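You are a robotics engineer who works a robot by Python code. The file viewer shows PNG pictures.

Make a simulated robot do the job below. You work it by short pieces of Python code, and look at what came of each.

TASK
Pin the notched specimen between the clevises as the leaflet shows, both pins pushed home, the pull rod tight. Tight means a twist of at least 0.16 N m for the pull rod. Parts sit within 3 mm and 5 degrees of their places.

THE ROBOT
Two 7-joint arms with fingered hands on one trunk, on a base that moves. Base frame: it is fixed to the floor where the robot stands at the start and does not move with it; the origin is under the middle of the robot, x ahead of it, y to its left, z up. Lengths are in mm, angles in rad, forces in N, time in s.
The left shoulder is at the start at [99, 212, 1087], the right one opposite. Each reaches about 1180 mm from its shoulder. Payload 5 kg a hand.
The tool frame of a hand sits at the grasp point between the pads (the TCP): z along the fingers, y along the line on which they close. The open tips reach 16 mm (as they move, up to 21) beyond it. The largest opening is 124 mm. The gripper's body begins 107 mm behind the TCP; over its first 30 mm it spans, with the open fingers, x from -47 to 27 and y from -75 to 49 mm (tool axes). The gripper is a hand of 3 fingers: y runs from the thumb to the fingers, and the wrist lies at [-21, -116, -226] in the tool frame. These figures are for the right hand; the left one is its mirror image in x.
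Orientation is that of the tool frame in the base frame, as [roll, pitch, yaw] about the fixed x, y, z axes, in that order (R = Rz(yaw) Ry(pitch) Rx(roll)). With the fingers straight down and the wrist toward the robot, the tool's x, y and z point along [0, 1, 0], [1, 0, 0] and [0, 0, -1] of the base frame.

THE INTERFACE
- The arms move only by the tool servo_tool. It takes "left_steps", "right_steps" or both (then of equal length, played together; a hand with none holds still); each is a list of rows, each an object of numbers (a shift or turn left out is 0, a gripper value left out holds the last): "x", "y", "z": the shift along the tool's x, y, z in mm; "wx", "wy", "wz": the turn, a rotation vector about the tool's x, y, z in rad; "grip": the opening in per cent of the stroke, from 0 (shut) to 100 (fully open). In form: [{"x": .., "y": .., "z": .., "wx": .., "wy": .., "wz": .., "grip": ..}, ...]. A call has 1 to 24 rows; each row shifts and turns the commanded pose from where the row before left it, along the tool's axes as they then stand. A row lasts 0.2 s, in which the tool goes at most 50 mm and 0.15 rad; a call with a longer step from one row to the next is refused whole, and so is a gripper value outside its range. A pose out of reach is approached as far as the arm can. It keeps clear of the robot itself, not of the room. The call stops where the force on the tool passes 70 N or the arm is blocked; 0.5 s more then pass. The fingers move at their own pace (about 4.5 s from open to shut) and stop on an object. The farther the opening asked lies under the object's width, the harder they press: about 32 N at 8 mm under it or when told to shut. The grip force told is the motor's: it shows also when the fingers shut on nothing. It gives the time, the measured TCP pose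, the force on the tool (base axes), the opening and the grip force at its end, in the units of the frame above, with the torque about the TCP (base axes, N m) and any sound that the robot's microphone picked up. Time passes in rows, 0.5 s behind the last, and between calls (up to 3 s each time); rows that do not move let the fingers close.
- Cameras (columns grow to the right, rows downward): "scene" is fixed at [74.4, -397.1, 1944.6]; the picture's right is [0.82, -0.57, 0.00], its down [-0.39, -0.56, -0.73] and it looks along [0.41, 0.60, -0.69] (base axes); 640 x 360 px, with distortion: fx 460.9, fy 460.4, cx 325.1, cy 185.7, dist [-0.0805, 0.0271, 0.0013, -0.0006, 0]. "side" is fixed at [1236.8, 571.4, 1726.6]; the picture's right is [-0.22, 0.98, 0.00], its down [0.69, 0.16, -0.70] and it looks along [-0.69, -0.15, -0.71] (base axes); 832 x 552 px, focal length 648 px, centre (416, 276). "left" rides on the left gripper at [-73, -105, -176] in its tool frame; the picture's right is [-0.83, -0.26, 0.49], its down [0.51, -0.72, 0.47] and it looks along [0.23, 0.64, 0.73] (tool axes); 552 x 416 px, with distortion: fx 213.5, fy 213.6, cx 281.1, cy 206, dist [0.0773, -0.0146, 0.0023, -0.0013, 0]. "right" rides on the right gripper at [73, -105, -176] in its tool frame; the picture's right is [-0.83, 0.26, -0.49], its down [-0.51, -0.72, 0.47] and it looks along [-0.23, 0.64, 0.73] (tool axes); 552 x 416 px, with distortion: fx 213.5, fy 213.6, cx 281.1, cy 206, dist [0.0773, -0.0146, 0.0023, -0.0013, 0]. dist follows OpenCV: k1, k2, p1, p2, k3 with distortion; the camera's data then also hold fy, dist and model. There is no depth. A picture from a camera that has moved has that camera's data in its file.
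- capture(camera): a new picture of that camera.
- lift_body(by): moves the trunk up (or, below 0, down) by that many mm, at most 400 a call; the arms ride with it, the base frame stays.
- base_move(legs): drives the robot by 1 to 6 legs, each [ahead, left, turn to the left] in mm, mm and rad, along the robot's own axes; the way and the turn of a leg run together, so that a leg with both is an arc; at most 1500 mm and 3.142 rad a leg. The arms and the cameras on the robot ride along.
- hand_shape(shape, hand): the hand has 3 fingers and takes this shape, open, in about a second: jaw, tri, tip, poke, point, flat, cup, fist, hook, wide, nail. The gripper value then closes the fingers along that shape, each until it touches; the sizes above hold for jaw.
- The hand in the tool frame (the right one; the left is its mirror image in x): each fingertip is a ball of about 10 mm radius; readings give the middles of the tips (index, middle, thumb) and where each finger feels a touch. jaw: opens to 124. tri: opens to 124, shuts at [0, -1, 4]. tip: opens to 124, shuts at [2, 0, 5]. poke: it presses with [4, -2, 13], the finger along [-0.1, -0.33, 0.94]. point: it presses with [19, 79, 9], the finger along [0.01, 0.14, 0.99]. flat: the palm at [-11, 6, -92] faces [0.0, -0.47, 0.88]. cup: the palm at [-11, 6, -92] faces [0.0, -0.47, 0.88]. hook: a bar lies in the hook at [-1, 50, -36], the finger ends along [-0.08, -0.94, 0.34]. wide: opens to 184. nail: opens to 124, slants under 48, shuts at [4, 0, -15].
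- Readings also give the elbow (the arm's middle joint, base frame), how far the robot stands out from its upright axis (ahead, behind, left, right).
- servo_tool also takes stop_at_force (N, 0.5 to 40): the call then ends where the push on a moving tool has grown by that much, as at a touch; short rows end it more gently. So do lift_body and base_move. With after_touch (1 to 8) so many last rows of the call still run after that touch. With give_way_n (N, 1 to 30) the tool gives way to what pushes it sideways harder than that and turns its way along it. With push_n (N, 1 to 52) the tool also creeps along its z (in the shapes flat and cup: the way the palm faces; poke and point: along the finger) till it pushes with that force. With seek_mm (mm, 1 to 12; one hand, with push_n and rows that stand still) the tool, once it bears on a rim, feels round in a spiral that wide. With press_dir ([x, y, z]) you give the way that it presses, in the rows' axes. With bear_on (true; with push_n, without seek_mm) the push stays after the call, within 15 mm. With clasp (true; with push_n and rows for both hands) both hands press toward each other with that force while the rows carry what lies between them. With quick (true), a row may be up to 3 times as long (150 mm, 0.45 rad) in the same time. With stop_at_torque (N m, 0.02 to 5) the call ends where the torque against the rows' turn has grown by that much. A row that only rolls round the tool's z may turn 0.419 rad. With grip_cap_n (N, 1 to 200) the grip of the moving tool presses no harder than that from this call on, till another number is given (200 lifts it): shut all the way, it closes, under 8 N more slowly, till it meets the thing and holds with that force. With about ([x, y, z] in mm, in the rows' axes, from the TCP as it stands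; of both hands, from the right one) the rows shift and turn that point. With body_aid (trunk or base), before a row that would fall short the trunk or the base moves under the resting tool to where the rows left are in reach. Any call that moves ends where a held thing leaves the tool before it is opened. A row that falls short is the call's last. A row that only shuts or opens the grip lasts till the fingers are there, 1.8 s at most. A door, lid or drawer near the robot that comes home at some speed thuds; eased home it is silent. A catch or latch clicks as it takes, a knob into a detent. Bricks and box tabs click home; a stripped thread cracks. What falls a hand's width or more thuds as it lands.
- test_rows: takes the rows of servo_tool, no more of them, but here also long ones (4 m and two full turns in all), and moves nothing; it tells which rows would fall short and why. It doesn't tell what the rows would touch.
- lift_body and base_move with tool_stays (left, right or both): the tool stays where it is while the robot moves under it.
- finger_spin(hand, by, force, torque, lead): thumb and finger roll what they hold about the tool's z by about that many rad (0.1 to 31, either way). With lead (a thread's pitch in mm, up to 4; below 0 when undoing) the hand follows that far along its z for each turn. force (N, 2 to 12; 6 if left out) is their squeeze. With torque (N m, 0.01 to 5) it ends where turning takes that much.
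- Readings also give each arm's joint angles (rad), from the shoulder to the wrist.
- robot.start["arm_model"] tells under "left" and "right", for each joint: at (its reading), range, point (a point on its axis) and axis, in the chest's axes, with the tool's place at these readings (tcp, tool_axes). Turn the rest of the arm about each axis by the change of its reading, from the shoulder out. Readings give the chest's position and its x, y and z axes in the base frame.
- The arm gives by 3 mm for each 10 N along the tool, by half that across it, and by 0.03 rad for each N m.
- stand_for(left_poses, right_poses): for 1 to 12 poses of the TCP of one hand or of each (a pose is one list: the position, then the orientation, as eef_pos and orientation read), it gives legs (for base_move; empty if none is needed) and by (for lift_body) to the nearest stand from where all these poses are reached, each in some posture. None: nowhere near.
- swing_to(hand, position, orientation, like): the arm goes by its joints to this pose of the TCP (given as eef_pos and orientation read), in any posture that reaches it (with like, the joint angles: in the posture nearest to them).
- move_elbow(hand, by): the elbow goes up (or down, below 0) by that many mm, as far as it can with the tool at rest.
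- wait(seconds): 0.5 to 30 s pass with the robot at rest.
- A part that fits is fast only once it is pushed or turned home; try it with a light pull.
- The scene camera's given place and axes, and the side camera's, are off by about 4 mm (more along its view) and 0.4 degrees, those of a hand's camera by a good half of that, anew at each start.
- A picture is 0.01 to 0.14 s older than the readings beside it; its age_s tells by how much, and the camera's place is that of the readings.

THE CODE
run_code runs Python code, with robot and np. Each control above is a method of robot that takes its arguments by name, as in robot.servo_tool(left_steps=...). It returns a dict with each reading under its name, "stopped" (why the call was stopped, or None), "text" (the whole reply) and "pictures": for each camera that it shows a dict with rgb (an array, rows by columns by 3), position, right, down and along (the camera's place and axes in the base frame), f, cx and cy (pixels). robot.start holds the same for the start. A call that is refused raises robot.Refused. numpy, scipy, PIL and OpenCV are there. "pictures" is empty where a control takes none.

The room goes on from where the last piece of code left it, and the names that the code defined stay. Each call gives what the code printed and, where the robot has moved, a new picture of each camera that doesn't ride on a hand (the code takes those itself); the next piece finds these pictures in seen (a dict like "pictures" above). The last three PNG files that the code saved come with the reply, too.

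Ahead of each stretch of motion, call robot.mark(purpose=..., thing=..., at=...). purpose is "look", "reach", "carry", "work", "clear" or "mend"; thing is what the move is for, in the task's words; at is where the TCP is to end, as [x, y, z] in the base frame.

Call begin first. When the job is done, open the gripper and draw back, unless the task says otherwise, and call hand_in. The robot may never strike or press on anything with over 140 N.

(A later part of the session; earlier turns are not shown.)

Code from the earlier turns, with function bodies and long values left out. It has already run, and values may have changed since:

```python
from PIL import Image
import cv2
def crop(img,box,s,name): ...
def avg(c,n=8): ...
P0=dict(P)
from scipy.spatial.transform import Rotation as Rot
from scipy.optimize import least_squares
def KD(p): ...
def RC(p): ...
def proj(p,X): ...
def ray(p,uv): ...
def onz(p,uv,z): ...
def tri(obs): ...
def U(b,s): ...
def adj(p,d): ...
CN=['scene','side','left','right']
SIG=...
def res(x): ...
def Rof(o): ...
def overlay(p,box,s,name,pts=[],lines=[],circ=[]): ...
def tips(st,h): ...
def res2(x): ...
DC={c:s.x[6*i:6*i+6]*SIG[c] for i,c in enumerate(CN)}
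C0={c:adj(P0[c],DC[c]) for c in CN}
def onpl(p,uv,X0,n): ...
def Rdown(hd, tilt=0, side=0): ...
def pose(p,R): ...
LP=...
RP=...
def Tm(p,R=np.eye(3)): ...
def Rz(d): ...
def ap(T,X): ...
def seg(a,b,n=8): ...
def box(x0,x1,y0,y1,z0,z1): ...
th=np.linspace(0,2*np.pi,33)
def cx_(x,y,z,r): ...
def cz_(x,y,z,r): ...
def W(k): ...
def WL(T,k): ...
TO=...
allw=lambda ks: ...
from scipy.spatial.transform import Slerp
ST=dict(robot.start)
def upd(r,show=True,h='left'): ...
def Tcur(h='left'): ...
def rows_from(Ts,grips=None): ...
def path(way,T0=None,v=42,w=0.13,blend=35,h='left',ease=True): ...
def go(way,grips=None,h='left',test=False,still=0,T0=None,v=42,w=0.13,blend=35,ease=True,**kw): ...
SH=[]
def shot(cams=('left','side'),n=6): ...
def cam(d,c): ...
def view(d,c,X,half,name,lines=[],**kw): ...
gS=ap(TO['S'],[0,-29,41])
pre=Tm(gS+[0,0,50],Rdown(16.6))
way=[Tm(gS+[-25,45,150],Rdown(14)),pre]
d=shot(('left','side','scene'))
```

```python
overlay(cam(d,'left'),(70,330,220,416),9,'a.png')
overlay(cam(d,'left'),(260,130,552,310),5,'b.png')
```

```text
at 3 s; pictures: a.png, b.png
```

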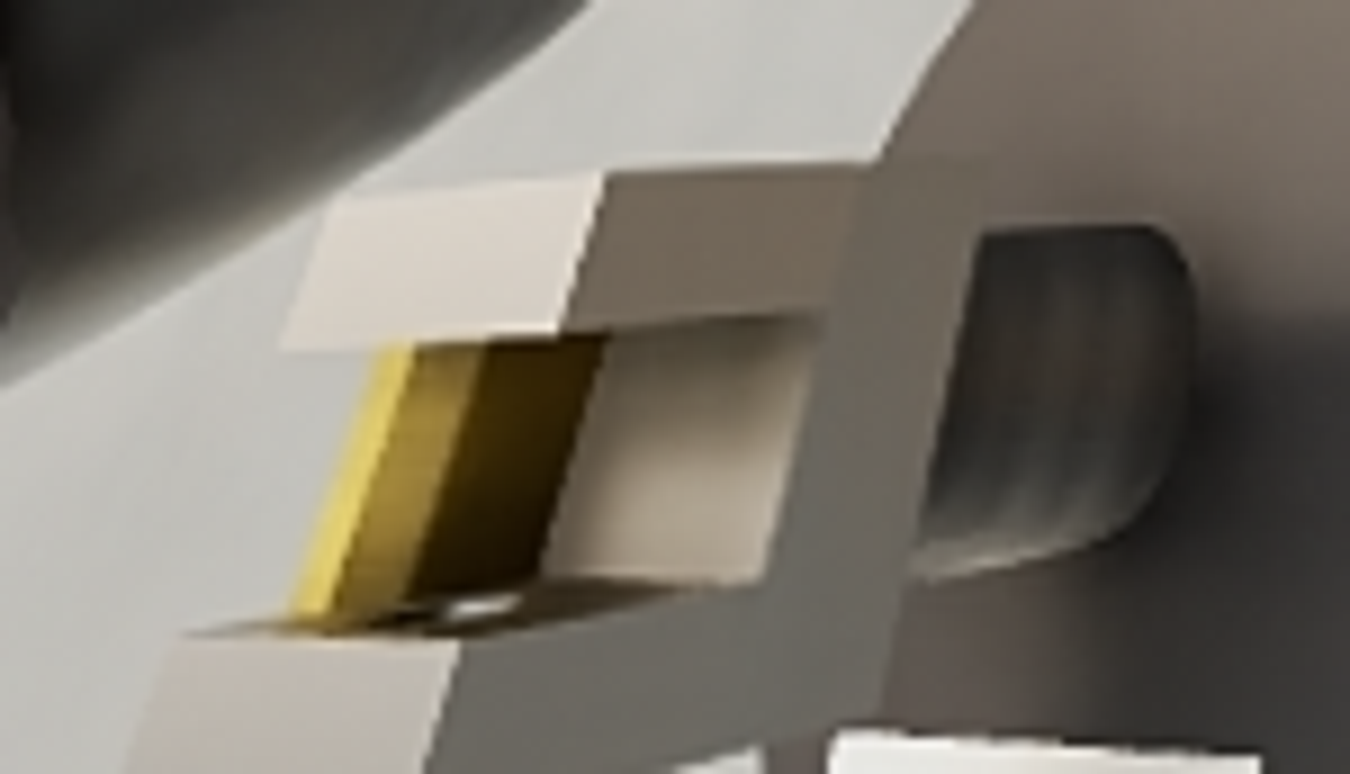

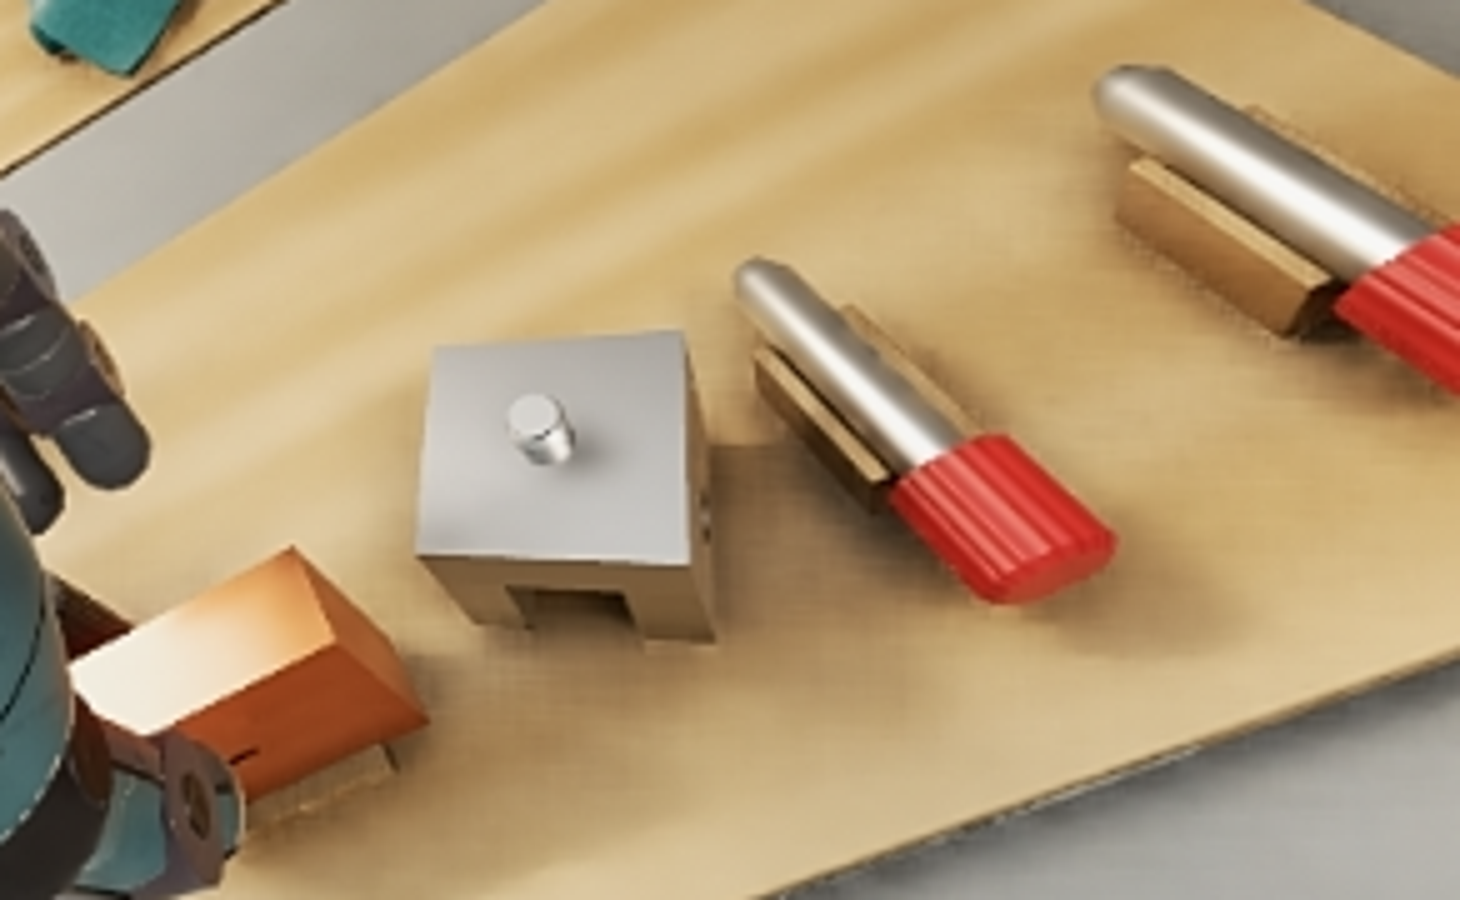

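```python
from scipy.ndimage import map_coordinates, gaussian_filter
DIM=dict(ax=27.,ay=27.,sl=12.8,top=14.,fl=19.5,lb=40.,ut=37.,ub=14.,uc=19.5,hr=7.5,st=12.,sb=60.,sh=52.5,hd=33.,pr=6.6,hR=12.,hL=26.,pL=54.,pT=62.,tr=4.,rr=10.,rR=13.5,rH=80.,rS=46.,sr=6.,sH=15.)
def _l(a,b,n=None):
    a=np.array(a,float);b=np.array(b,float);t=np.linspace(.12,.88,n)[:,None];return a+(b-a)*t,np.tile((b-a)/np.linalg.norm(b-a),(n,1))
def _c(c,ax,r,n=20):
    t=np.linspace(0,2*np.pi,n,endpoint=False)[:,None];e1,e2=(np.eye(3)[(ax+1)%3],np.eye(3)[(ax+2)%3])
    return np.array(c)+r*(np.cos(t)*e1+np.sin(t)*e2),-np.sin(t)*e1+np.cos(t)*e2
def _s(ax,a,b,r,C,n):
    e=np.eye(3)[ax];v=C-e*C[ax];L=np.linalg.norm(v);v=v/L;w=np.cross(e,v);c=min(r/L,1);s=np.sqrt(1-c*c)
    return [_l(e*a+r*(c*v+g*s*w),e*b+r*(c*v+g*s*w),n) for g in(-1,1)]
def edges(k,D,C):
    E=[];k=k[0]
    if k in'LU':
        g=1 if k=='L' else -1; ax,ay,sl=D['ax'],D['ay'],D['sl']
        t,f,b=(D['top'],-D['fl'],-D['lb']) if k=='L' else (-D['ub'],D['uc'],D['ut'])
        for s in(-1,1):
            for x,z in((ax,t),(sl,t),(ax,b)): E.append(_l([s*x,-ay,z],[s*x,ay,z],10))
            for y in(-ay,ay): E+= [_l([s*sl,y,t],[s*ax,y,t],3),_l([s*ax,y,t],[s*ax,y,b],8),_l([s*sl,y,t],[s*sl,y,f],5)]
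            E.append(_l([-ax,s*ay,b],[ax,s*ay,b],10))
            E+=[_c([s*ax,0,0],0,D['hr'],12),_c([s*sl,0,0],0,D['hr'],12)]
        E.append(_l([-sl,-ay,f],[sl,-ay,f],5))
    if k=='S':
        xs=(-D['st'],D['st']);ys=(-D['sb'],15);zs=(-19.5,D['sh'])
        E+=[_l([xs[0],y,z],[xs[1],y,z],5) for y in ys for z in zs]+[_l([x,ys[0],z],[x,ys[1],z],12) for x in xs for z in zs]+[_l([x,y,zs[0]],[x,y,zs[1]],10) for x in xs for y in ys]
        E+=[_c([x,0,z],0,D['hr'],12) for x in xs for z in(0,D['hd'])]
    if k=='P':
        E+=_s(0,0,D['pL'],D['pr'],C,12)+_s(0,-D['hL'],0,D['hR'],C,7)+[_c([0,0,0],0,D['hR'],24),_c([-D['hL'],0,0],0,D['hR']-1.2,24),_c([D['pT'],0,0],0,D['tr'],10)]
    if k=='R':
        E+=_s(2,0,D['rS'],D['rR'],C,10)+_s(2,D['rS'],D['rH'],D['rr'],C,8)+[_c([0,0,0],2,D['rR']),_c([0,0,D['rH']],2,D['rr']),_c([0,0,D['rS']],2,D['rr'])]
    return np.vstack([e[0] for e in E]),np.vstack([e[1] for e in E])
def inside(k,D,X,m=.25):
    x,y,z=X[...,0],X[...,1],X[...,2];k=k[0];A=np.abs
    if k in'LU':
        if k=='U': z=-z
        t,f,b=(D['top'],-D['fl'],-D['lb']) if k=='L' else (D['ub'],-D['uc'],-D['ut'])
        o=(A(x)<D['ax']-m)&(A(y)<D['ay']-m)&(z<t-m)&(z>b+m)&((A(x)>D['sl']+m)|(z<f-m)|((y>16)&(z<2)))
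        if k=='U': o|=(np.hypot(x,y)<D['sr']+1)&(z<b)&(z>b-D['sH']-1)
        return o
    if k=='S': return (A(x)<D['st']-m)&(y>-D['sb']+m)&(y<15-m)&(z>-19.5+m)&(z<D['sh']-m)
    if k=='P':
        r=np.hypot(y,z); return ((x>-D['hL']+m)&(x<-m)&(r<D['hR']-m))|((x>=-m)&(x<D['pT']-m)&(r<np.interp(x,[D['pL'],D['pT']],[D['pr'],D['tr']])-m))
    if k=='R':
        r=np.hypot(x,y); return ((z>m)&(z<D['rS']-m)&(r<D['rR']-m))|((z>m)&(z<D['rH']-m)&(r<D['rr']-m))
inv=np.linalg.inv
def measure(p,k,Ts,D,rad=2.,masks=[],thr=6):
    T=Ts[k];C=np.array(p['position']);Pp,Tn=edges(k,D,ap(inv(T),C));X=ap(T,Pp);dd=C-X;dd/=np.linalg.norm(dd,axis=1)[:,None]
    S=X[:,None]+dd[:,None]*np.r_[np.arange(.5,10,.5),np.arange(10,150,2)][None,:,None];ok=np.ones(len(X),bool)
    for j,Tj in Ts.items(): ok&=~inside(j,D,ap(inv(Tj),S)).any(1)
    u=proj(p,X);t=proj(p,ap(T,Pp+Tn*.1))-u;t/=np.linalg.norm(t,axis=1)[:,None];n=np.c_[-t[:,1],t[:,0]]
    H,Wd=p['rgb'].shape[:2];ok&=(u[:,0]>3)&(u[:,0]<Wd-3)&(u[:,1]>3)&(u[:,1]<H-3)
    for m in masks: ok&=np.array([cv2.pointPolygonTest(np.array(m,np.float32),(float(a),float(b)),False)<0 for a,b in u])
    idx=np.where(ok)[0];out=[]
    if len(idx)==0: return None
    ss=np.arange(-rad-.6,rad+.61,.1);im=p['rgb'].astype(float)
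    Q=u[idx,None,None]+n[idx,None,None]*ss[None,:,None,None]+t[idx,None,None]*np.array([-1,-.5,0,.5,1])[None,None,:,None]
    V=np.stack([map_coordinates(im[...,c],[Q[...,1]-.5,Q[...,0]-.5],order=3,mode='nearest').mean(2) for c in range(3)],-1)
    G=np.linalg.norm(V[:,10:]-V[:,:-10],axis=2);sc_=ss[5:-5]
    for a,i in enumerate(idx):
        g=G[a];pk=[j for j in range(1,len(g)-1) if g[j]>=g[j-1] and g[j]>g[j+1] and g[j]>thr*1.7]
        if pk:
            j=max(pk,key=lambda j:g[j]*np.exp(-(sc_[j]/rad)**2));out.append((i,u[i]+n[i]*sc_[j],n[i]))
    if not out: return None
    return np.array([o[0] for o in out]),np.array([o[1] for o in out]),np.array([o[2] for o in out])
def dT(T,v): return T@Tm(v[:3],Rot.from_rotvec(v[3:]).as_matrix())
FLAT=np.array([5,5,5,1e-5,1e-5,.1]); FREE=np.array([5,5,5,.1,.1,.1])
def fit(views,objs,dims={},cams=[],rads=(2.,1.3,1.),sig=.4,shotn=True):
    # views: (pic, camname, [object names], masks)
    global DC,DIM
    on=list(objs);dn=list(dims);T0={k:TO[k].copy() for k in on};D0=dict(DIM)
    hv=[i for i,v in enumerate(views) if v[1] in('left','right') and shotn]
    x=np.r_[np.zeros(6*len(on)+len(dn)),np.concatenate([DC[c]/SIG[c] for c in cams]+[[]]),np.zeros(6*len(hv))]
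    def unp(x):
        Ts=dict(TO);D=dict(D0);dc=dict(DC);i=0
        for k in on: Ts[k]=dT(T0[k],x[i:i+6]*objs[k]);i+=6
        for k in dn: D[k]=D0[k]+x[i]*dims[k];i+=1
        for c in cams: dc[c]=x[i:i+6]*SIG[c];i+=6
        ps=[]
        for j,v in enumerate(views):
            e=dc[v[1]].copy()
            if j in hv: e=e+x[i:i+6]*np.array([.2]*3+[.0006]*3);i+=6
            ps.append(adj(v[0],e))
        return Ts,D,dc,ps
    for rad in rads:
        Ts,D,dc,ps=unp(x);M=[]
        for j,v in enumerate(views):
            for k in v[2]:
                m=measure(ps[j],k,{q:Ts[q] for q in v[2]},D,rad,v[3] if len(v)>3 else [])
                if m: M.append((j,k)+m)
        def rs(x,parts=False):
            Ts,D,dc,ps=unp(x);r=[]
            for j,k,i,q,n in M:
                Pp,_=edges(k,D,ap(inv(Ts[k]),ps[j]['position']));r.append(((proj(ps[j],ap(Ts[k],Pp[i]))-q)*n).sum(1))
            if parts: return r
            r=np.concatenate(r)/sig; r=np.sign(r)*np.sqrt(np.log1p(r*r))
            return np.r_[r*.7,x]
        so=least_squares(rs,x,max_nfev=12);x=so.x
    Ts,DIM,DC,ps=unp(x);TO.update(Ts);sd=np.sqrt(np.diag(inv(so.jac.T@so.jac)))
    print(' '.join('%d%s:%d/%.2f'%(m[0],m[1],len(r),np.median(np.abs(r))) for m,r in zip(M,rs(x,True))))
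    for i,k in enumerate(on): print(k,TO[k][:3,3],Rot.from_matrix(TO[k][:3,:3]).as_euler('xyz',degrees=True),'sd',sd[6*i:6*i+6]*objs[k]*[1,1,1,57,57,57])
    if dn: print({k:round(float(DIM[k]),2) for k in dn})
    for c in cams: print(c,DC[c]/SIG[c])
    return M,ps
def showfit(M,ps,j,b,s,name):
    p=ps[j];im=np.array(Image.fromarray(p['rgb']).crop(b).resize((int((b[2]-b[0])*s),int((b[3]-b[1])*s)),Image.BICUBIC))
    for jj,k,i,q,n in M:
        if jj!=j: continue
        Pp,_=edges(k,DIM,ap(inv(TO[k]),p['position']));u=proj(p,ap(TO[k],Pp[i]))
        for a,c in zip((u-b[:2])*s,(q-b[:2])*s):
            cv2.circle(im,(int(c[0]),int(c[1])),2,(0,0,255),-1);cv2.circle(im,(int(a[0]),int(a[1])),2,(0,255,0),-1)
    Image.fromarray(im).save(name)
TO['P1'][2,3]=TO['P2'][2,3]=894.3
HM0=[(0,180),(210,135),(245,140),(295,215),(280,250),(280,272),(312,278),(312,310),(250,322),(170,305),(70,380),(0,416)]
V0=[(P0['scene'],'scene',['L','S','U','P1','P2','R']),(P0['side'],'side',['L','S','U','P1','P2','R']),(P0['left'],'left',['L','S','U','P1','P2','R']),(P0['right'],'right',['S','U','P1','P2']),(SH[0]['left'],'left',['L','S','U','P1','P2'],[HM0])]
import time;t=time.time()
M,ps=fit(V0,{k:FLAT for k in ['L','S','U','P1','P2','R']},{k:1. for k in DIM if k not in('sr','sH','pL')},CN)
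print(time.time()-t)
showfit(M,ps,4,(70,130,552,416),3,'a.png');showfit(M,ps,1,(160,300,530,450),4,'b.png')
```

```text
0L:134/0.18 0S:90/0.19 0U:106/0.11 0P1:80/0.33 0P2:75/0.23 0R:50/0.19 1L:133/0.12 1S:90/0.19 1U:98/0.10 1P1:66/0.14 1P2:67/0.14 1R:78/0.20 2L:132/0.10 2S:99/0.10 2U:74/0.11 2P1:74/0.16 2P2:34/0.18 2R:78/0.19 3S:18/0.01 3U:94/0.18 3P1:70/0.23 3P2:73/0.25 4L:93/0.10 4S:54/0.10 4U:103/0.11 4P1:70/0.22 4P2:44/0.13
L [605.61 526.87 974.74] [-0.   -0.    1.16] sd [1.13 1.03 1.26 0.   0.   0.17]
S [699.1  355.11 891.5 ] [-0.   -0.   16.02] sd [1.11 1.02 1.3  0.   0.   0.22]
U [746.36 245.58 886.59] [   0.   -0. -105.] sd [1.06 1.08 1.34 0.   0.   0.17]
P1 [735.35 175.14 892.83] [-0.    0.   16.06] sd [1.16 1.04 1.32 0.   0.   0.18]
P2 [757.57  98.15 892.64] [-0.    0.   15.39] sd [1.18 1.08 1.36 0.   0.   0.2 ]
R [734.87 389.76 872.2 ] [ 0.   -0.    0.04] sd [1.09 1.01 1.35 0.   0.   5.7 ]
{'ax': 27.12, 'ay': 27.06, 'sl': 12.28, 'top': 13.88, 'fl': 19.73, 'lb': 39.96, 'ut': 39.12, 'ub': 14.48, 'uc': 19.1, 'hr': 7.08, 'st': 12.0, 'sb': 59.89, 'sh': 52.1, 'hd': 32.93, 'pr': 6.62, 'hR': 11.76, 'hL': 25.33, 'pT': 63.73, 'tr': 3.91, 'rr': 10.37, 'rR': 14.68, 'rH': 79.5, 'rS': 47.72}
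scene [ 0.19  0.21  0.04 -1.37  0.82 -1.01]
side [-0.03  0.09 -0.34  0.46  0.11  0.6 ]
left [-0.68 -0.39 -0.2  -0.21 -0.62 -0.1 ]
right [-0.52  0.27  0.14 -0.53 -0.89 -0.64]
34.049256563186646
at 3 s; pictures: a.png, b.png
```

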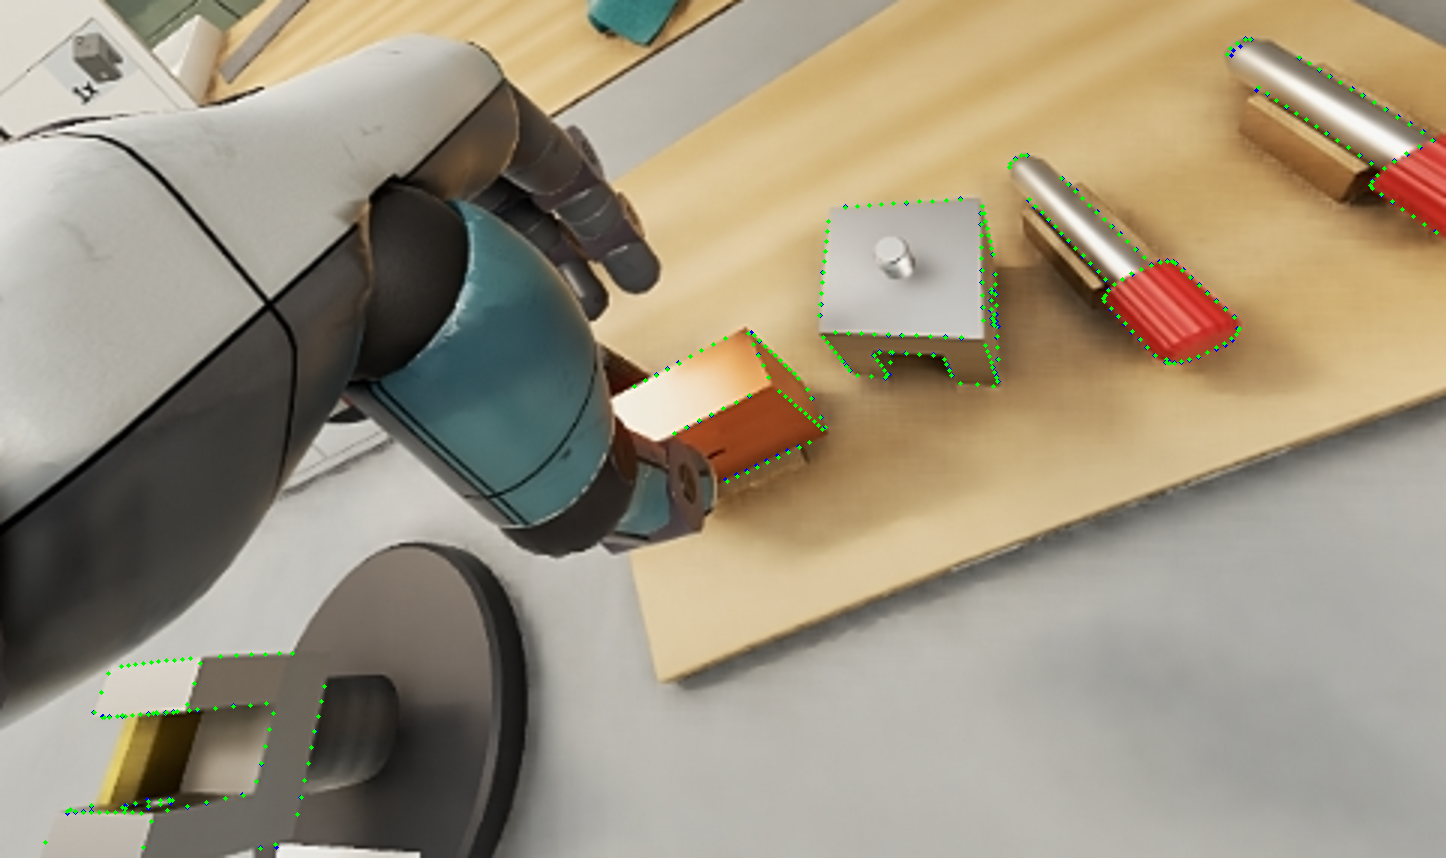

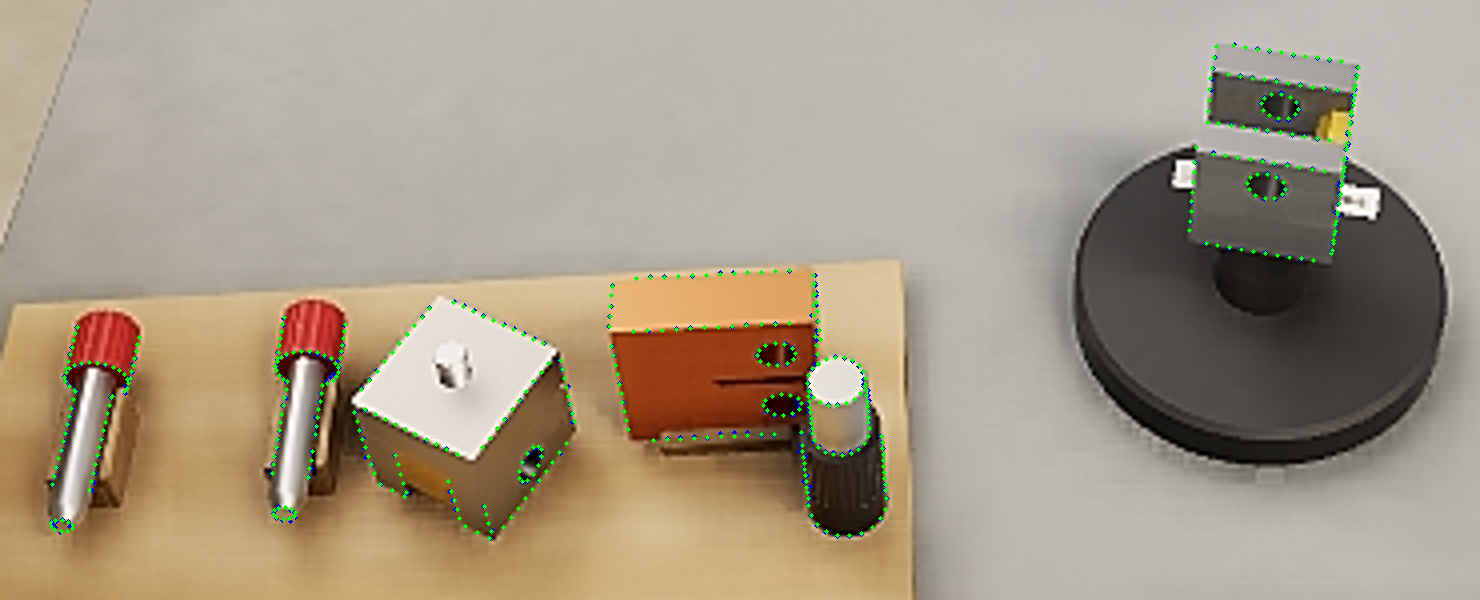

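```python
TO0={k:v.copy() for k,v in TO.items()}
gS=ap(TO['S'],[0,-29,40.5]); G=Tm(gS,Rdown(16.0)); print(gS)
robot.mark(purpose='reach',thing='notched specimen',at=gS.tolist())
rows=rows_from(path([G],v=25),{1:40})+[{'grip':0.}]
upd(robot.servo_tool(left_steps=rows))
d=shot(('left','side','scene'))
view(d,'left',gS,100,'a.png',lines=allw(['S']))
```

```text
[707.11 327.24 932.  ]
clock: 5.8
left_eef_pos: [707.1, 328.1, 931.1]
left_orientation: [3.136, 0.004, 1.854]
left_wrist_force: [-0.1, 1.2, 0.1]
left_torque: [0.01, -0.08, 0.05]
left_opening: 17.7
left_finger_force: 32.1
left_shape: jaw
left_fingertips: [[-8.5, 18.3, 4.6], [15.3, 19.2, 5.1], [-0.8, -19.1, 3.3]]
left_touch: [[-8.9, 12.0, 4.5], [15.1, 11.5, 4.9], [-1.3, -12.3, 3.4]]
left_joint angles: [0.01, 2.135, 0.579, 2.138, 1.216, -1.033, 1.422]
left_elbow: [282.3, 605.0, 1291.1]
left joints allow a turn about the tool's z of: [4.014, -1.92]
chest position: [82.7, 0.4, 1097.6]
shot 1
a.png left (182, 171, 382, 331) 6
at 6 s; pictures: scene, side, a.png
```

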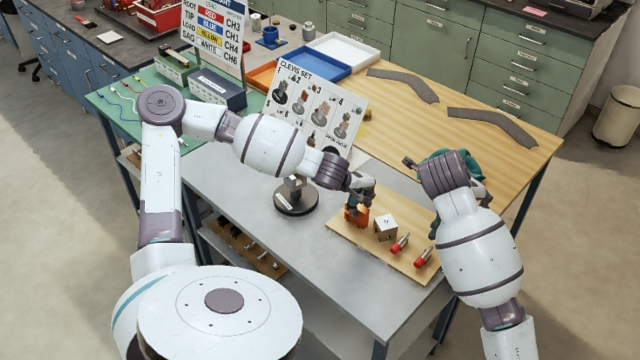

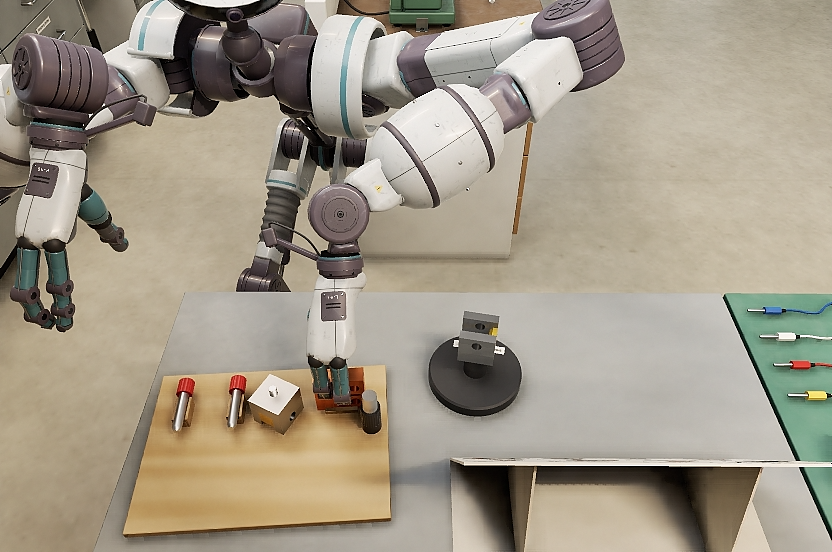

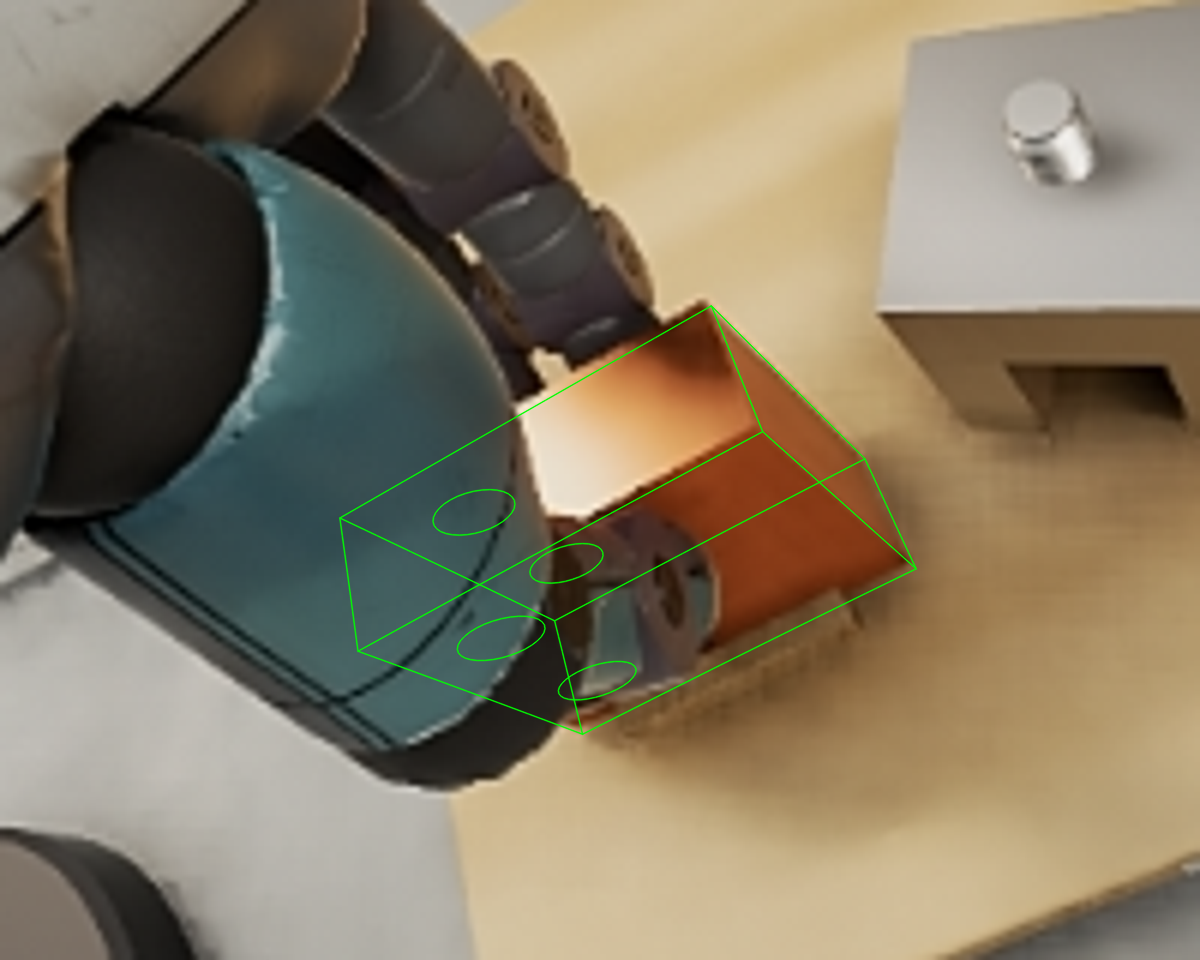

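```python
HS=inv(G)@TO['S']
hov=TO['L']@Tm([0,-2,41.5])@inv(HS)
fin=TO['L']@inv(HS)
robot.mark(purpose='carry',thing='notched specimen',at=fin[:3,3].tolist())
way=[Tm(G[:3,3]+[0,0,85],G[:3,:3]),Tm(hov[:3,3]+[25,-55,22],hov[:3,:3]),hov]
go(way,T0=G,v=35,still=2)
print(hov[:3,3],Rot.from_matrix(hov[:3,:3]).as_euler('xyz'))
CMD=hov.copy()
d=shot(('left','side','scene'))
TO['S']=Tcur()@HS
view(d,'left',hov[:3,3]-[0,0,40],100,'a.png',lines=allw(['S','L']))
view(d,'side',hov[:3,3]-[0,0,40],60,'b.png',lines=allw(['S','L']))
view(d,'scene',hov[:3,3]-[0,0,40],40,'c.png',lines=allw(['S','L']))
```

```text
clock: 9.5
left_eef_pos: [607.4, 497.2, 1058.0]
left_orientation: [3.137, 0.004, 1.59]
left_wrist_force: [-0.2, -0.8, -10.6]
left_mean force: [-0.34, 0.03, -10.32]
left_torque: [-0.05, -0.02, -0.02]
left_opening: 16.5
left_finger_force: 32.1
left_shape: jaw
left_fingertips: [[-8.5, 18.3, 4.6], [15.3, 19.2, 5.1], [-0.8, -19.1, 3.3]]
left_touch: [[-9.9, 11.7, 4.6], [15.2, 12.8, 4.8], [-1.4, -11.9, 2.2]]
left_joint angles: [0.543, 1.548, 0.571, 2.072, 1.464, -1.436, 0.515]
left_elbow: [130.6, 693.0, 1091.5]
left joints allow a turn about the tool's z of: [3.316, -2.793]
chest position: [83.0, 1.0, 1097.2]
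[ 606.23  495.88 1056.74] [-3.14 -0.    1.59]
shot 2
a.png left (200, 182, 400, 342) 6
b.png side (399, 263, 519, 359) 10
c.png scene (259, 138, 339, 202) 15
at 9 s; pictures: scene, side, a.png, b.png, c.png
```

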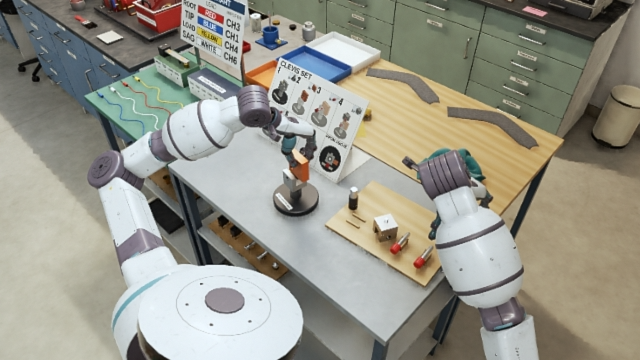

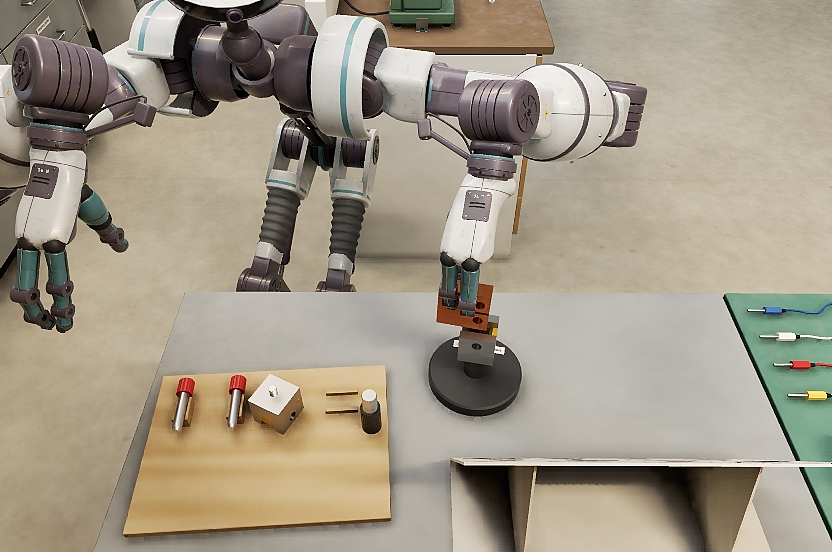

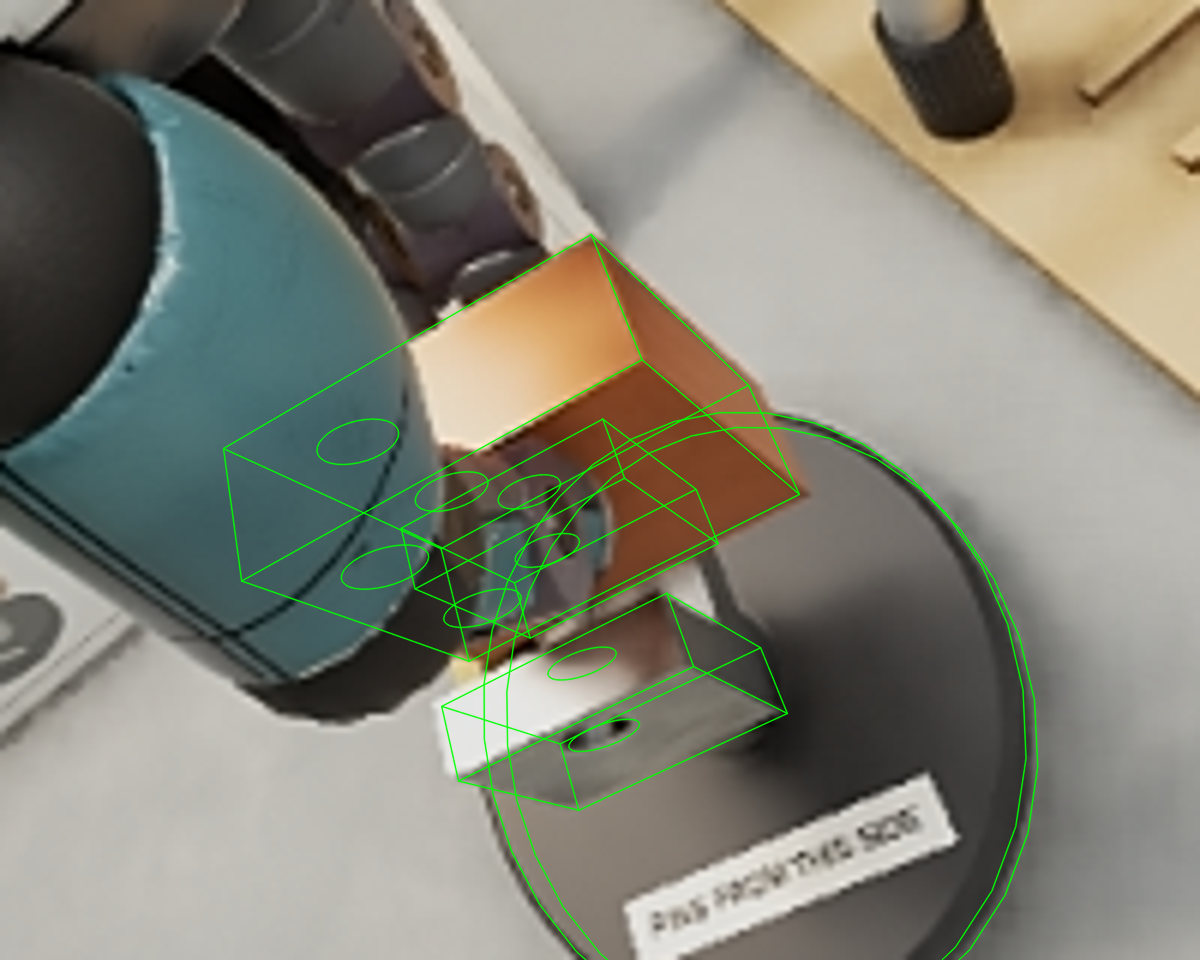

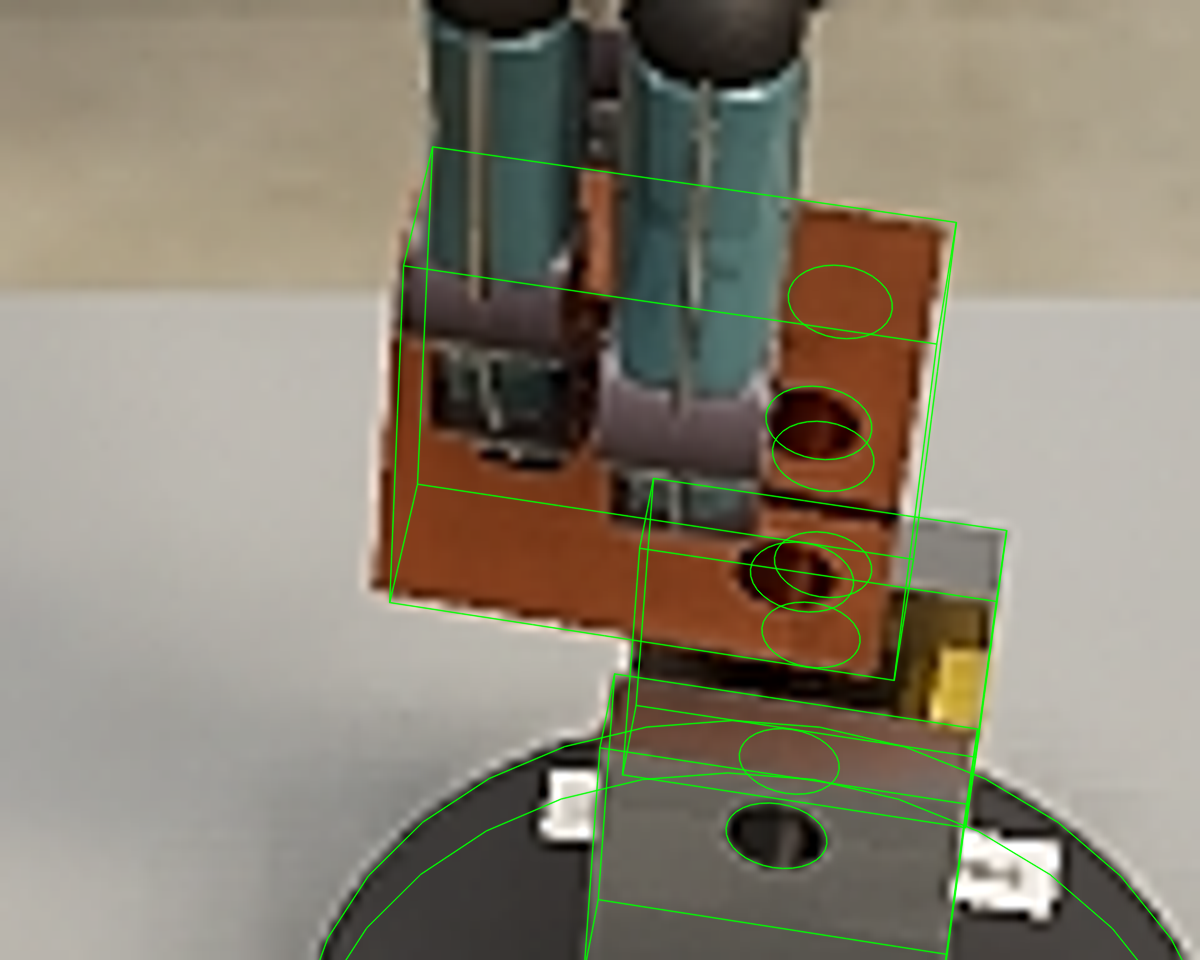

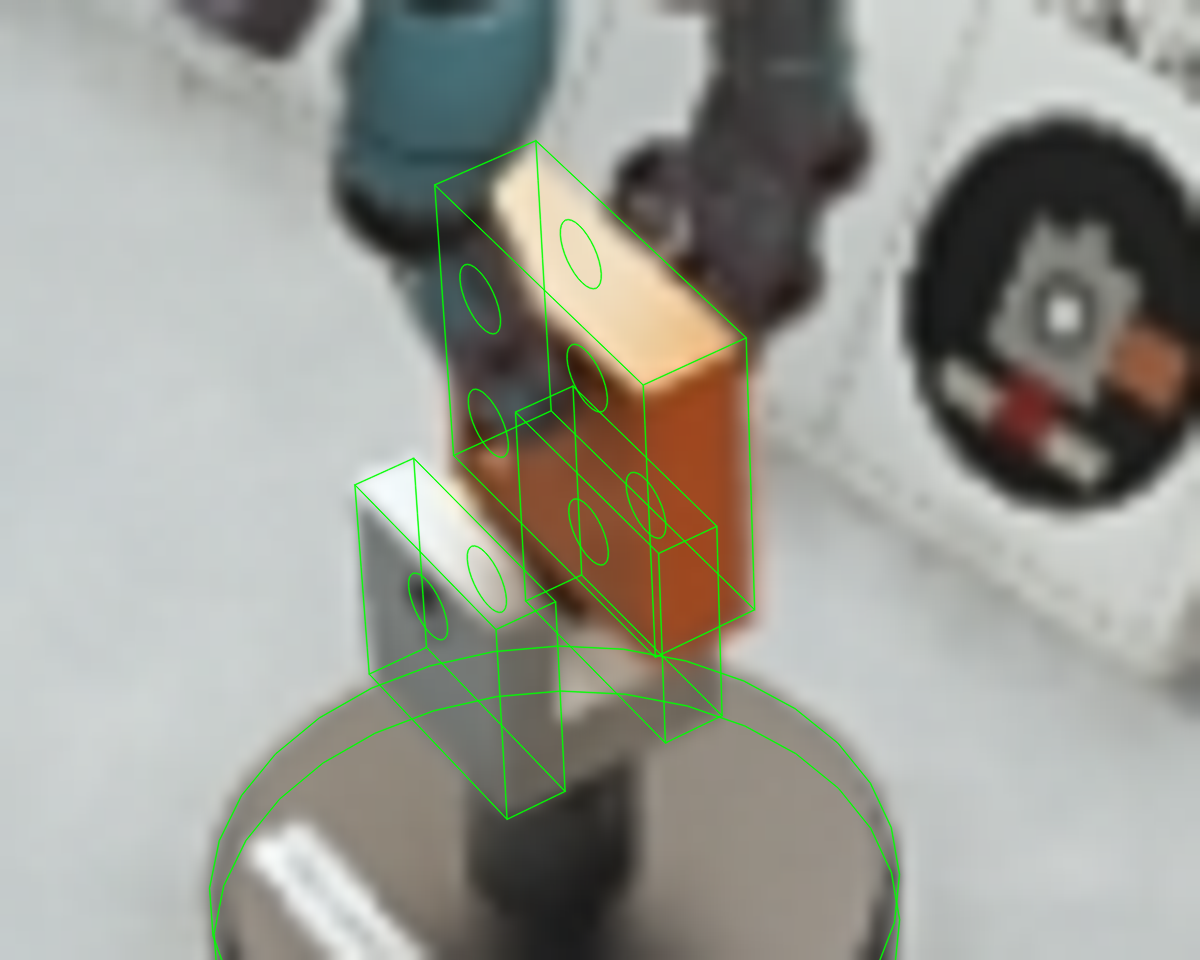

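```python
def proj(p,X):
    X=np.atleast_2d(np.array(X,float)); Xc=(X-p['position'])@RC(p).T; x=Xc[:,0]/Xc[:,2];y=Xc[:,1]/Xc[:,2]
    if 'dist' in p:
        k1,k2,p1,p2,k3=p['dist'];r=np.minimum(x*x+y*y,4);f=1+k1*r+k2*r*r
        x,y=x*f+2*p1*x*y+p2*(r+2*x*x),y*f+p1*(r+2*y*y)+2*p2*x*y
    return np.c_[p['f']*x+p['cx'],p.get('fy',p['f'])*y+p['cy']]
_edges=edges;_ec={}
def edges(k,D,C):
    if k[0] in'PR': return _edges(k,D,C)
    key=(k[0],)+tuple(D.values())
    if key not in _ec:
        if len(_ec)>2000:_ec.clear()
        _ec[key]=_edges(k,D,C)
    return _ec[key]
def MK(b,s,pts): return [(b[0]+x/s,b[1]+y/s) for x,y in pts]
def rel(a,b):
    T=inv(a)@b; return np.r_[T[:3,3],Rot.from_matrix(T[:3,:3]).as_rotvec(degrees=True)]
TO['Sh']=TO['S'].copy()@Tm([0,-1.5,0]);TO['S']=TO0['S'].copy()
mL=[MK((200,182),6,[(-1200,-400),(420,0),(570,230),(420,340),(450,440),(570,430),(620,520),(600,600),(470,660),(340,730),(100,600),(-1200,1400)])]
mS=[MK((399,263),10,[(410,0),(830,0),(775,540),(600,540),(590,480),(420,460),(390,330),(400,230)])]
mC=[MK((259,138),15,[(320,0),(570,0),(550,130),(490,190),(560,400),(450,450),(330,220)]),MK((259,138),15,[(600,0),(900,0),(830,320),(750,335),(600,200)])]
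V2=[(SH[2]['left'],'left',['L','Sh','R','U'],mL),(SH[2]['side'],'side',['L','Sh'],mS),(SH[2]['scene'],'scene',['L','Sh'],mC)]
V1=[(SH[1]['left'],'left',['U','P1'])]
t=time.time()
M,ps=fit(V0+V1+V2,{**{k:FLAT for k in ['L','S','U','P1','P2','R']},'Sh':FREE},{},CN)
print(time.time()-t,rel(TO['L'],TO['Sh']),rel(Tcur()@HS,TO['Sh']))
showfit(M,ps,6,(250,200,370,330),8,'a.png');showfit(M,ps,7,(420,270,520,380),8,'b.png')
```

```text
0L:134/0.19 0S:91/0.17 0U:106/0.12 0P1:80/0.32 0P2:75/0.27 0R:50/0.15 1L:133/0.11 1S:90/0.19 1U:98/0.11 1P1:66/0.14 1P2:67/0.13 1R:78/0.20 2L:135/0.10 2S:99/0.10 2U:75/0.10 2P1:74/0.12 2P2:34/0.18 2R:78/0.20 3S:18/0.03 3U:94/0.18 3P1:69/0.24 3P2:73/0.29 4L:93/0.10 4S:54/0.10 4U:103/0.11 4P1:73/0.22 4P2:44/0.14 5U:106/0.11 5P1:70/0.22 6L:77/0.11 6Sh:49/0.09 6R:78/0.20 6U:108/0.10 7L:105/0.11 7Sh:73/0.10 8L:81/0.19 8Sh:62/0.20
L [606.68 526.79 974.95] [-0.   -0.    1.07] sd [0.91 0.91 1.19 0.   0.   0.14]
S [700.13 355.03 891.85] [-0.   -0.   16.04] sd [0.92 0.91 1.18 0.   0.   0.21]
U [747.4  245.59 887.03] [   0.      0.   -104.97] sd [0.9  0.95 1.18 0.   0.   0.13]
P1 [736.28 175.19 893.47] [-0.  -0.  16.1] sd [0.97 0.91 1.21 0.   0.   0.14]
P2 [758.59  98.34 893.24] [ 0.   -0.   15.53] sd [1.01 0.92 1.23 0.   0.   0.2 ]
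R [736.   389.69 872.75] [ 0.  -0.   0.1] sd [0.91 0.88 1.19 0.   0.   5.7 ]
Sh [ 606.48  523.44 1015.69] [-1.66  0.48  1.05] sd [0.91 0.91 1.19 0.2  0.25 0.29]
scene [ 0.38  0.02  0.21 -1.38  0.87 -1.09]
side [-0.4   0.3  -0.47  0.48  0.27  0.65]
left [-0.26 -0.48 -0.08  0.24 -0.95 -0.21]
right [-0.46 -0.12  0.36 -0.41 -0.84 -0.57]
15.7192964553833 [-0.26 -3.35 40.73 -1.66  0.48 -0.02] [-0.6  -2.58 -1.71 -1.43  0.75 -0.07]
at 9 s; pictures: a.png, b.png
```

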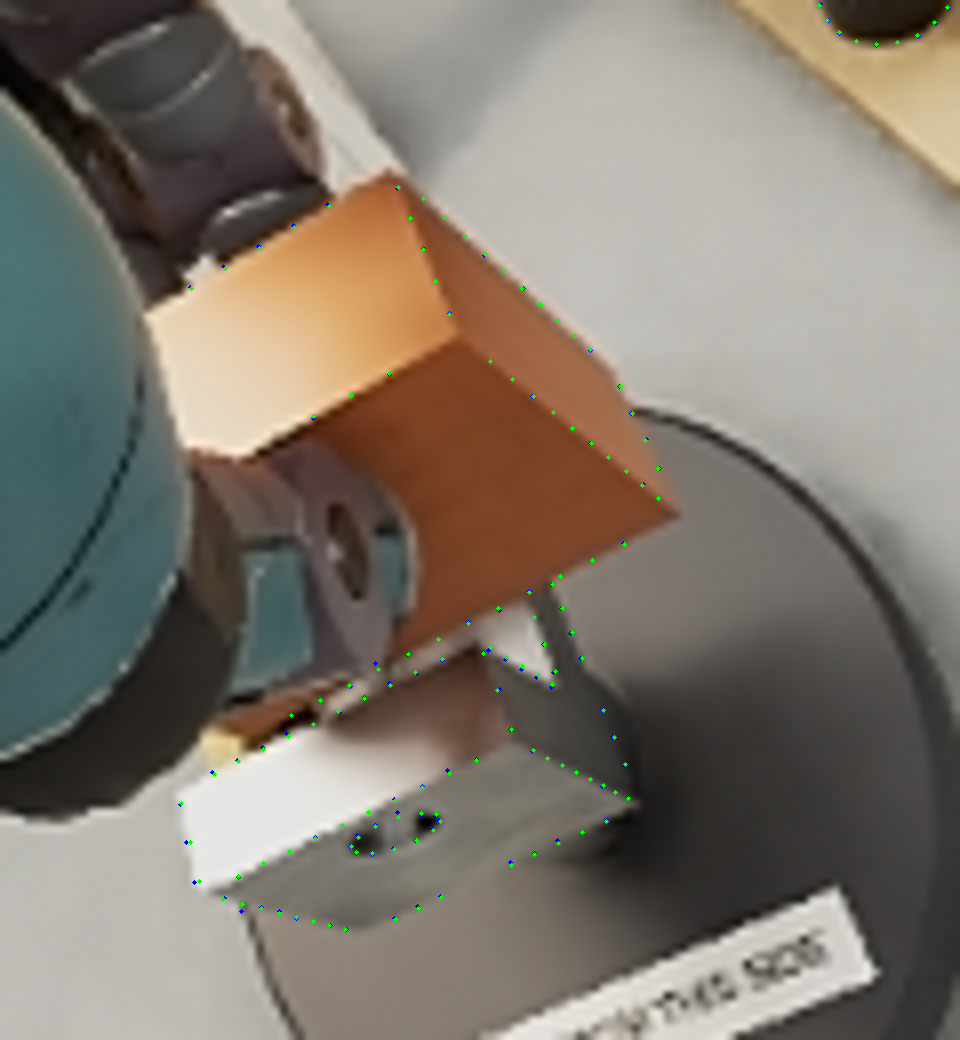

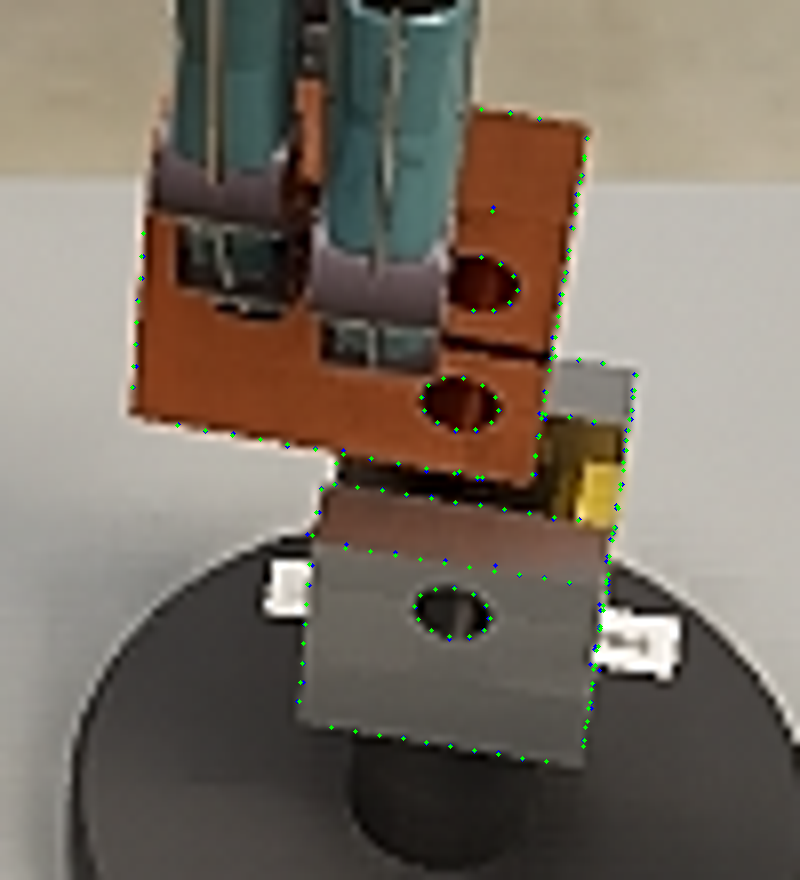

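```python
print('stop foot',ap(inv(TO['L']),onz(cam(SH[0],'left'),(70+573/9,330+460/9),TO['L'][2,3]-19.6)))
HS=inv(Tcur())@TO['Sh']
w1=TO['L']@Tm([0,-1.2,37])@inv(HS); w2=TO['L']@Tm([0,-1.0,1.5])@inv(HS)
robot.mark(purpose='carry',thing='notched specimen',at=(TO['L']@inv(HS))[:3,3].tolist())
Ts=[Tcur(),w1,TO['L']@Tm([0,-1.2,35])@inv(HS),TO['L']@Tm([0,-1.2,33])@inv(HS)]+[TO['L']@Tm([0,-1.2,z])@inv(HS) for z in (30,25,20,15,10,6,3,1.5)]
upd(robot.servo_tool(left_steps=rows_from(Ts),stop_at_force=6))
print(rel(TO['L'],Tcur()@HS))
d=shot(('left','side','scene'));TO['Sh']=Tcur()@HS
view(d,'left',TO['L'][:3,3],80,'a.png',lines=allw(['Sh','L']))
view(d,'side',TO['L'][:3,3],60,'b.png')
```

```text
stop foot [ -1.42  13.68 -19.6 ]
clock: 11.9
left_eef_pos: [605.3, 497.4, 1015.4]
left_orientation: [3.128, -0.022, 1.593]
left_wrist_force: [-0.2, 0.3, -9.8]
left_torque: [-0.05, 0.03, 0.01]
left_opening: 16.5
left_finger_force: 31.9
left_shape: jaw
left_fingertips: [[-8.5, 18.3, 4.6], [15.3, 19.2, 5.1], [-0.8, -19.1, 3.3]]
left_touch: [[-9.2, 12.2, 5.2], [15.2, 12.5, 4.4], [-1.5, -12.0, 2.8]]
left_joint angles: [0.52, 1.478, 0.548, 2.121, 1.368, -1.431, 0.515]
left_elbow: [127.3, 691.2, 1054.6]
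left joints allow a turn about the tool's z of: [3.316, -2.793]
chest position: [83.1, 1.1, 1097.2]
[-2.06 -2.02 -1.17 -0.17 -0.03  0.15]
shot 3
Traceback (most recent call last):
  File "code15", line 10, in <module>
    view(d,'left',TO['L'][:3,3],80,'a.png',lines=allw(['Sh','L']))
                                                 ~~~~^^^^^^^^^^^^
  File "code8", line 27, in <lambda>
    allw=lambda ks: sum([WL(TO[k],k) for k in ks],[])
                         ~~^^^^^^^^^
  File "code8", line 24, in WL
    def WL(T,k): return [ap(T,l) for l in W(k)]
                                          ~^^^
TypeError: 'NoneType' object is not iterable
at 12 s; pictures: scene, side
```

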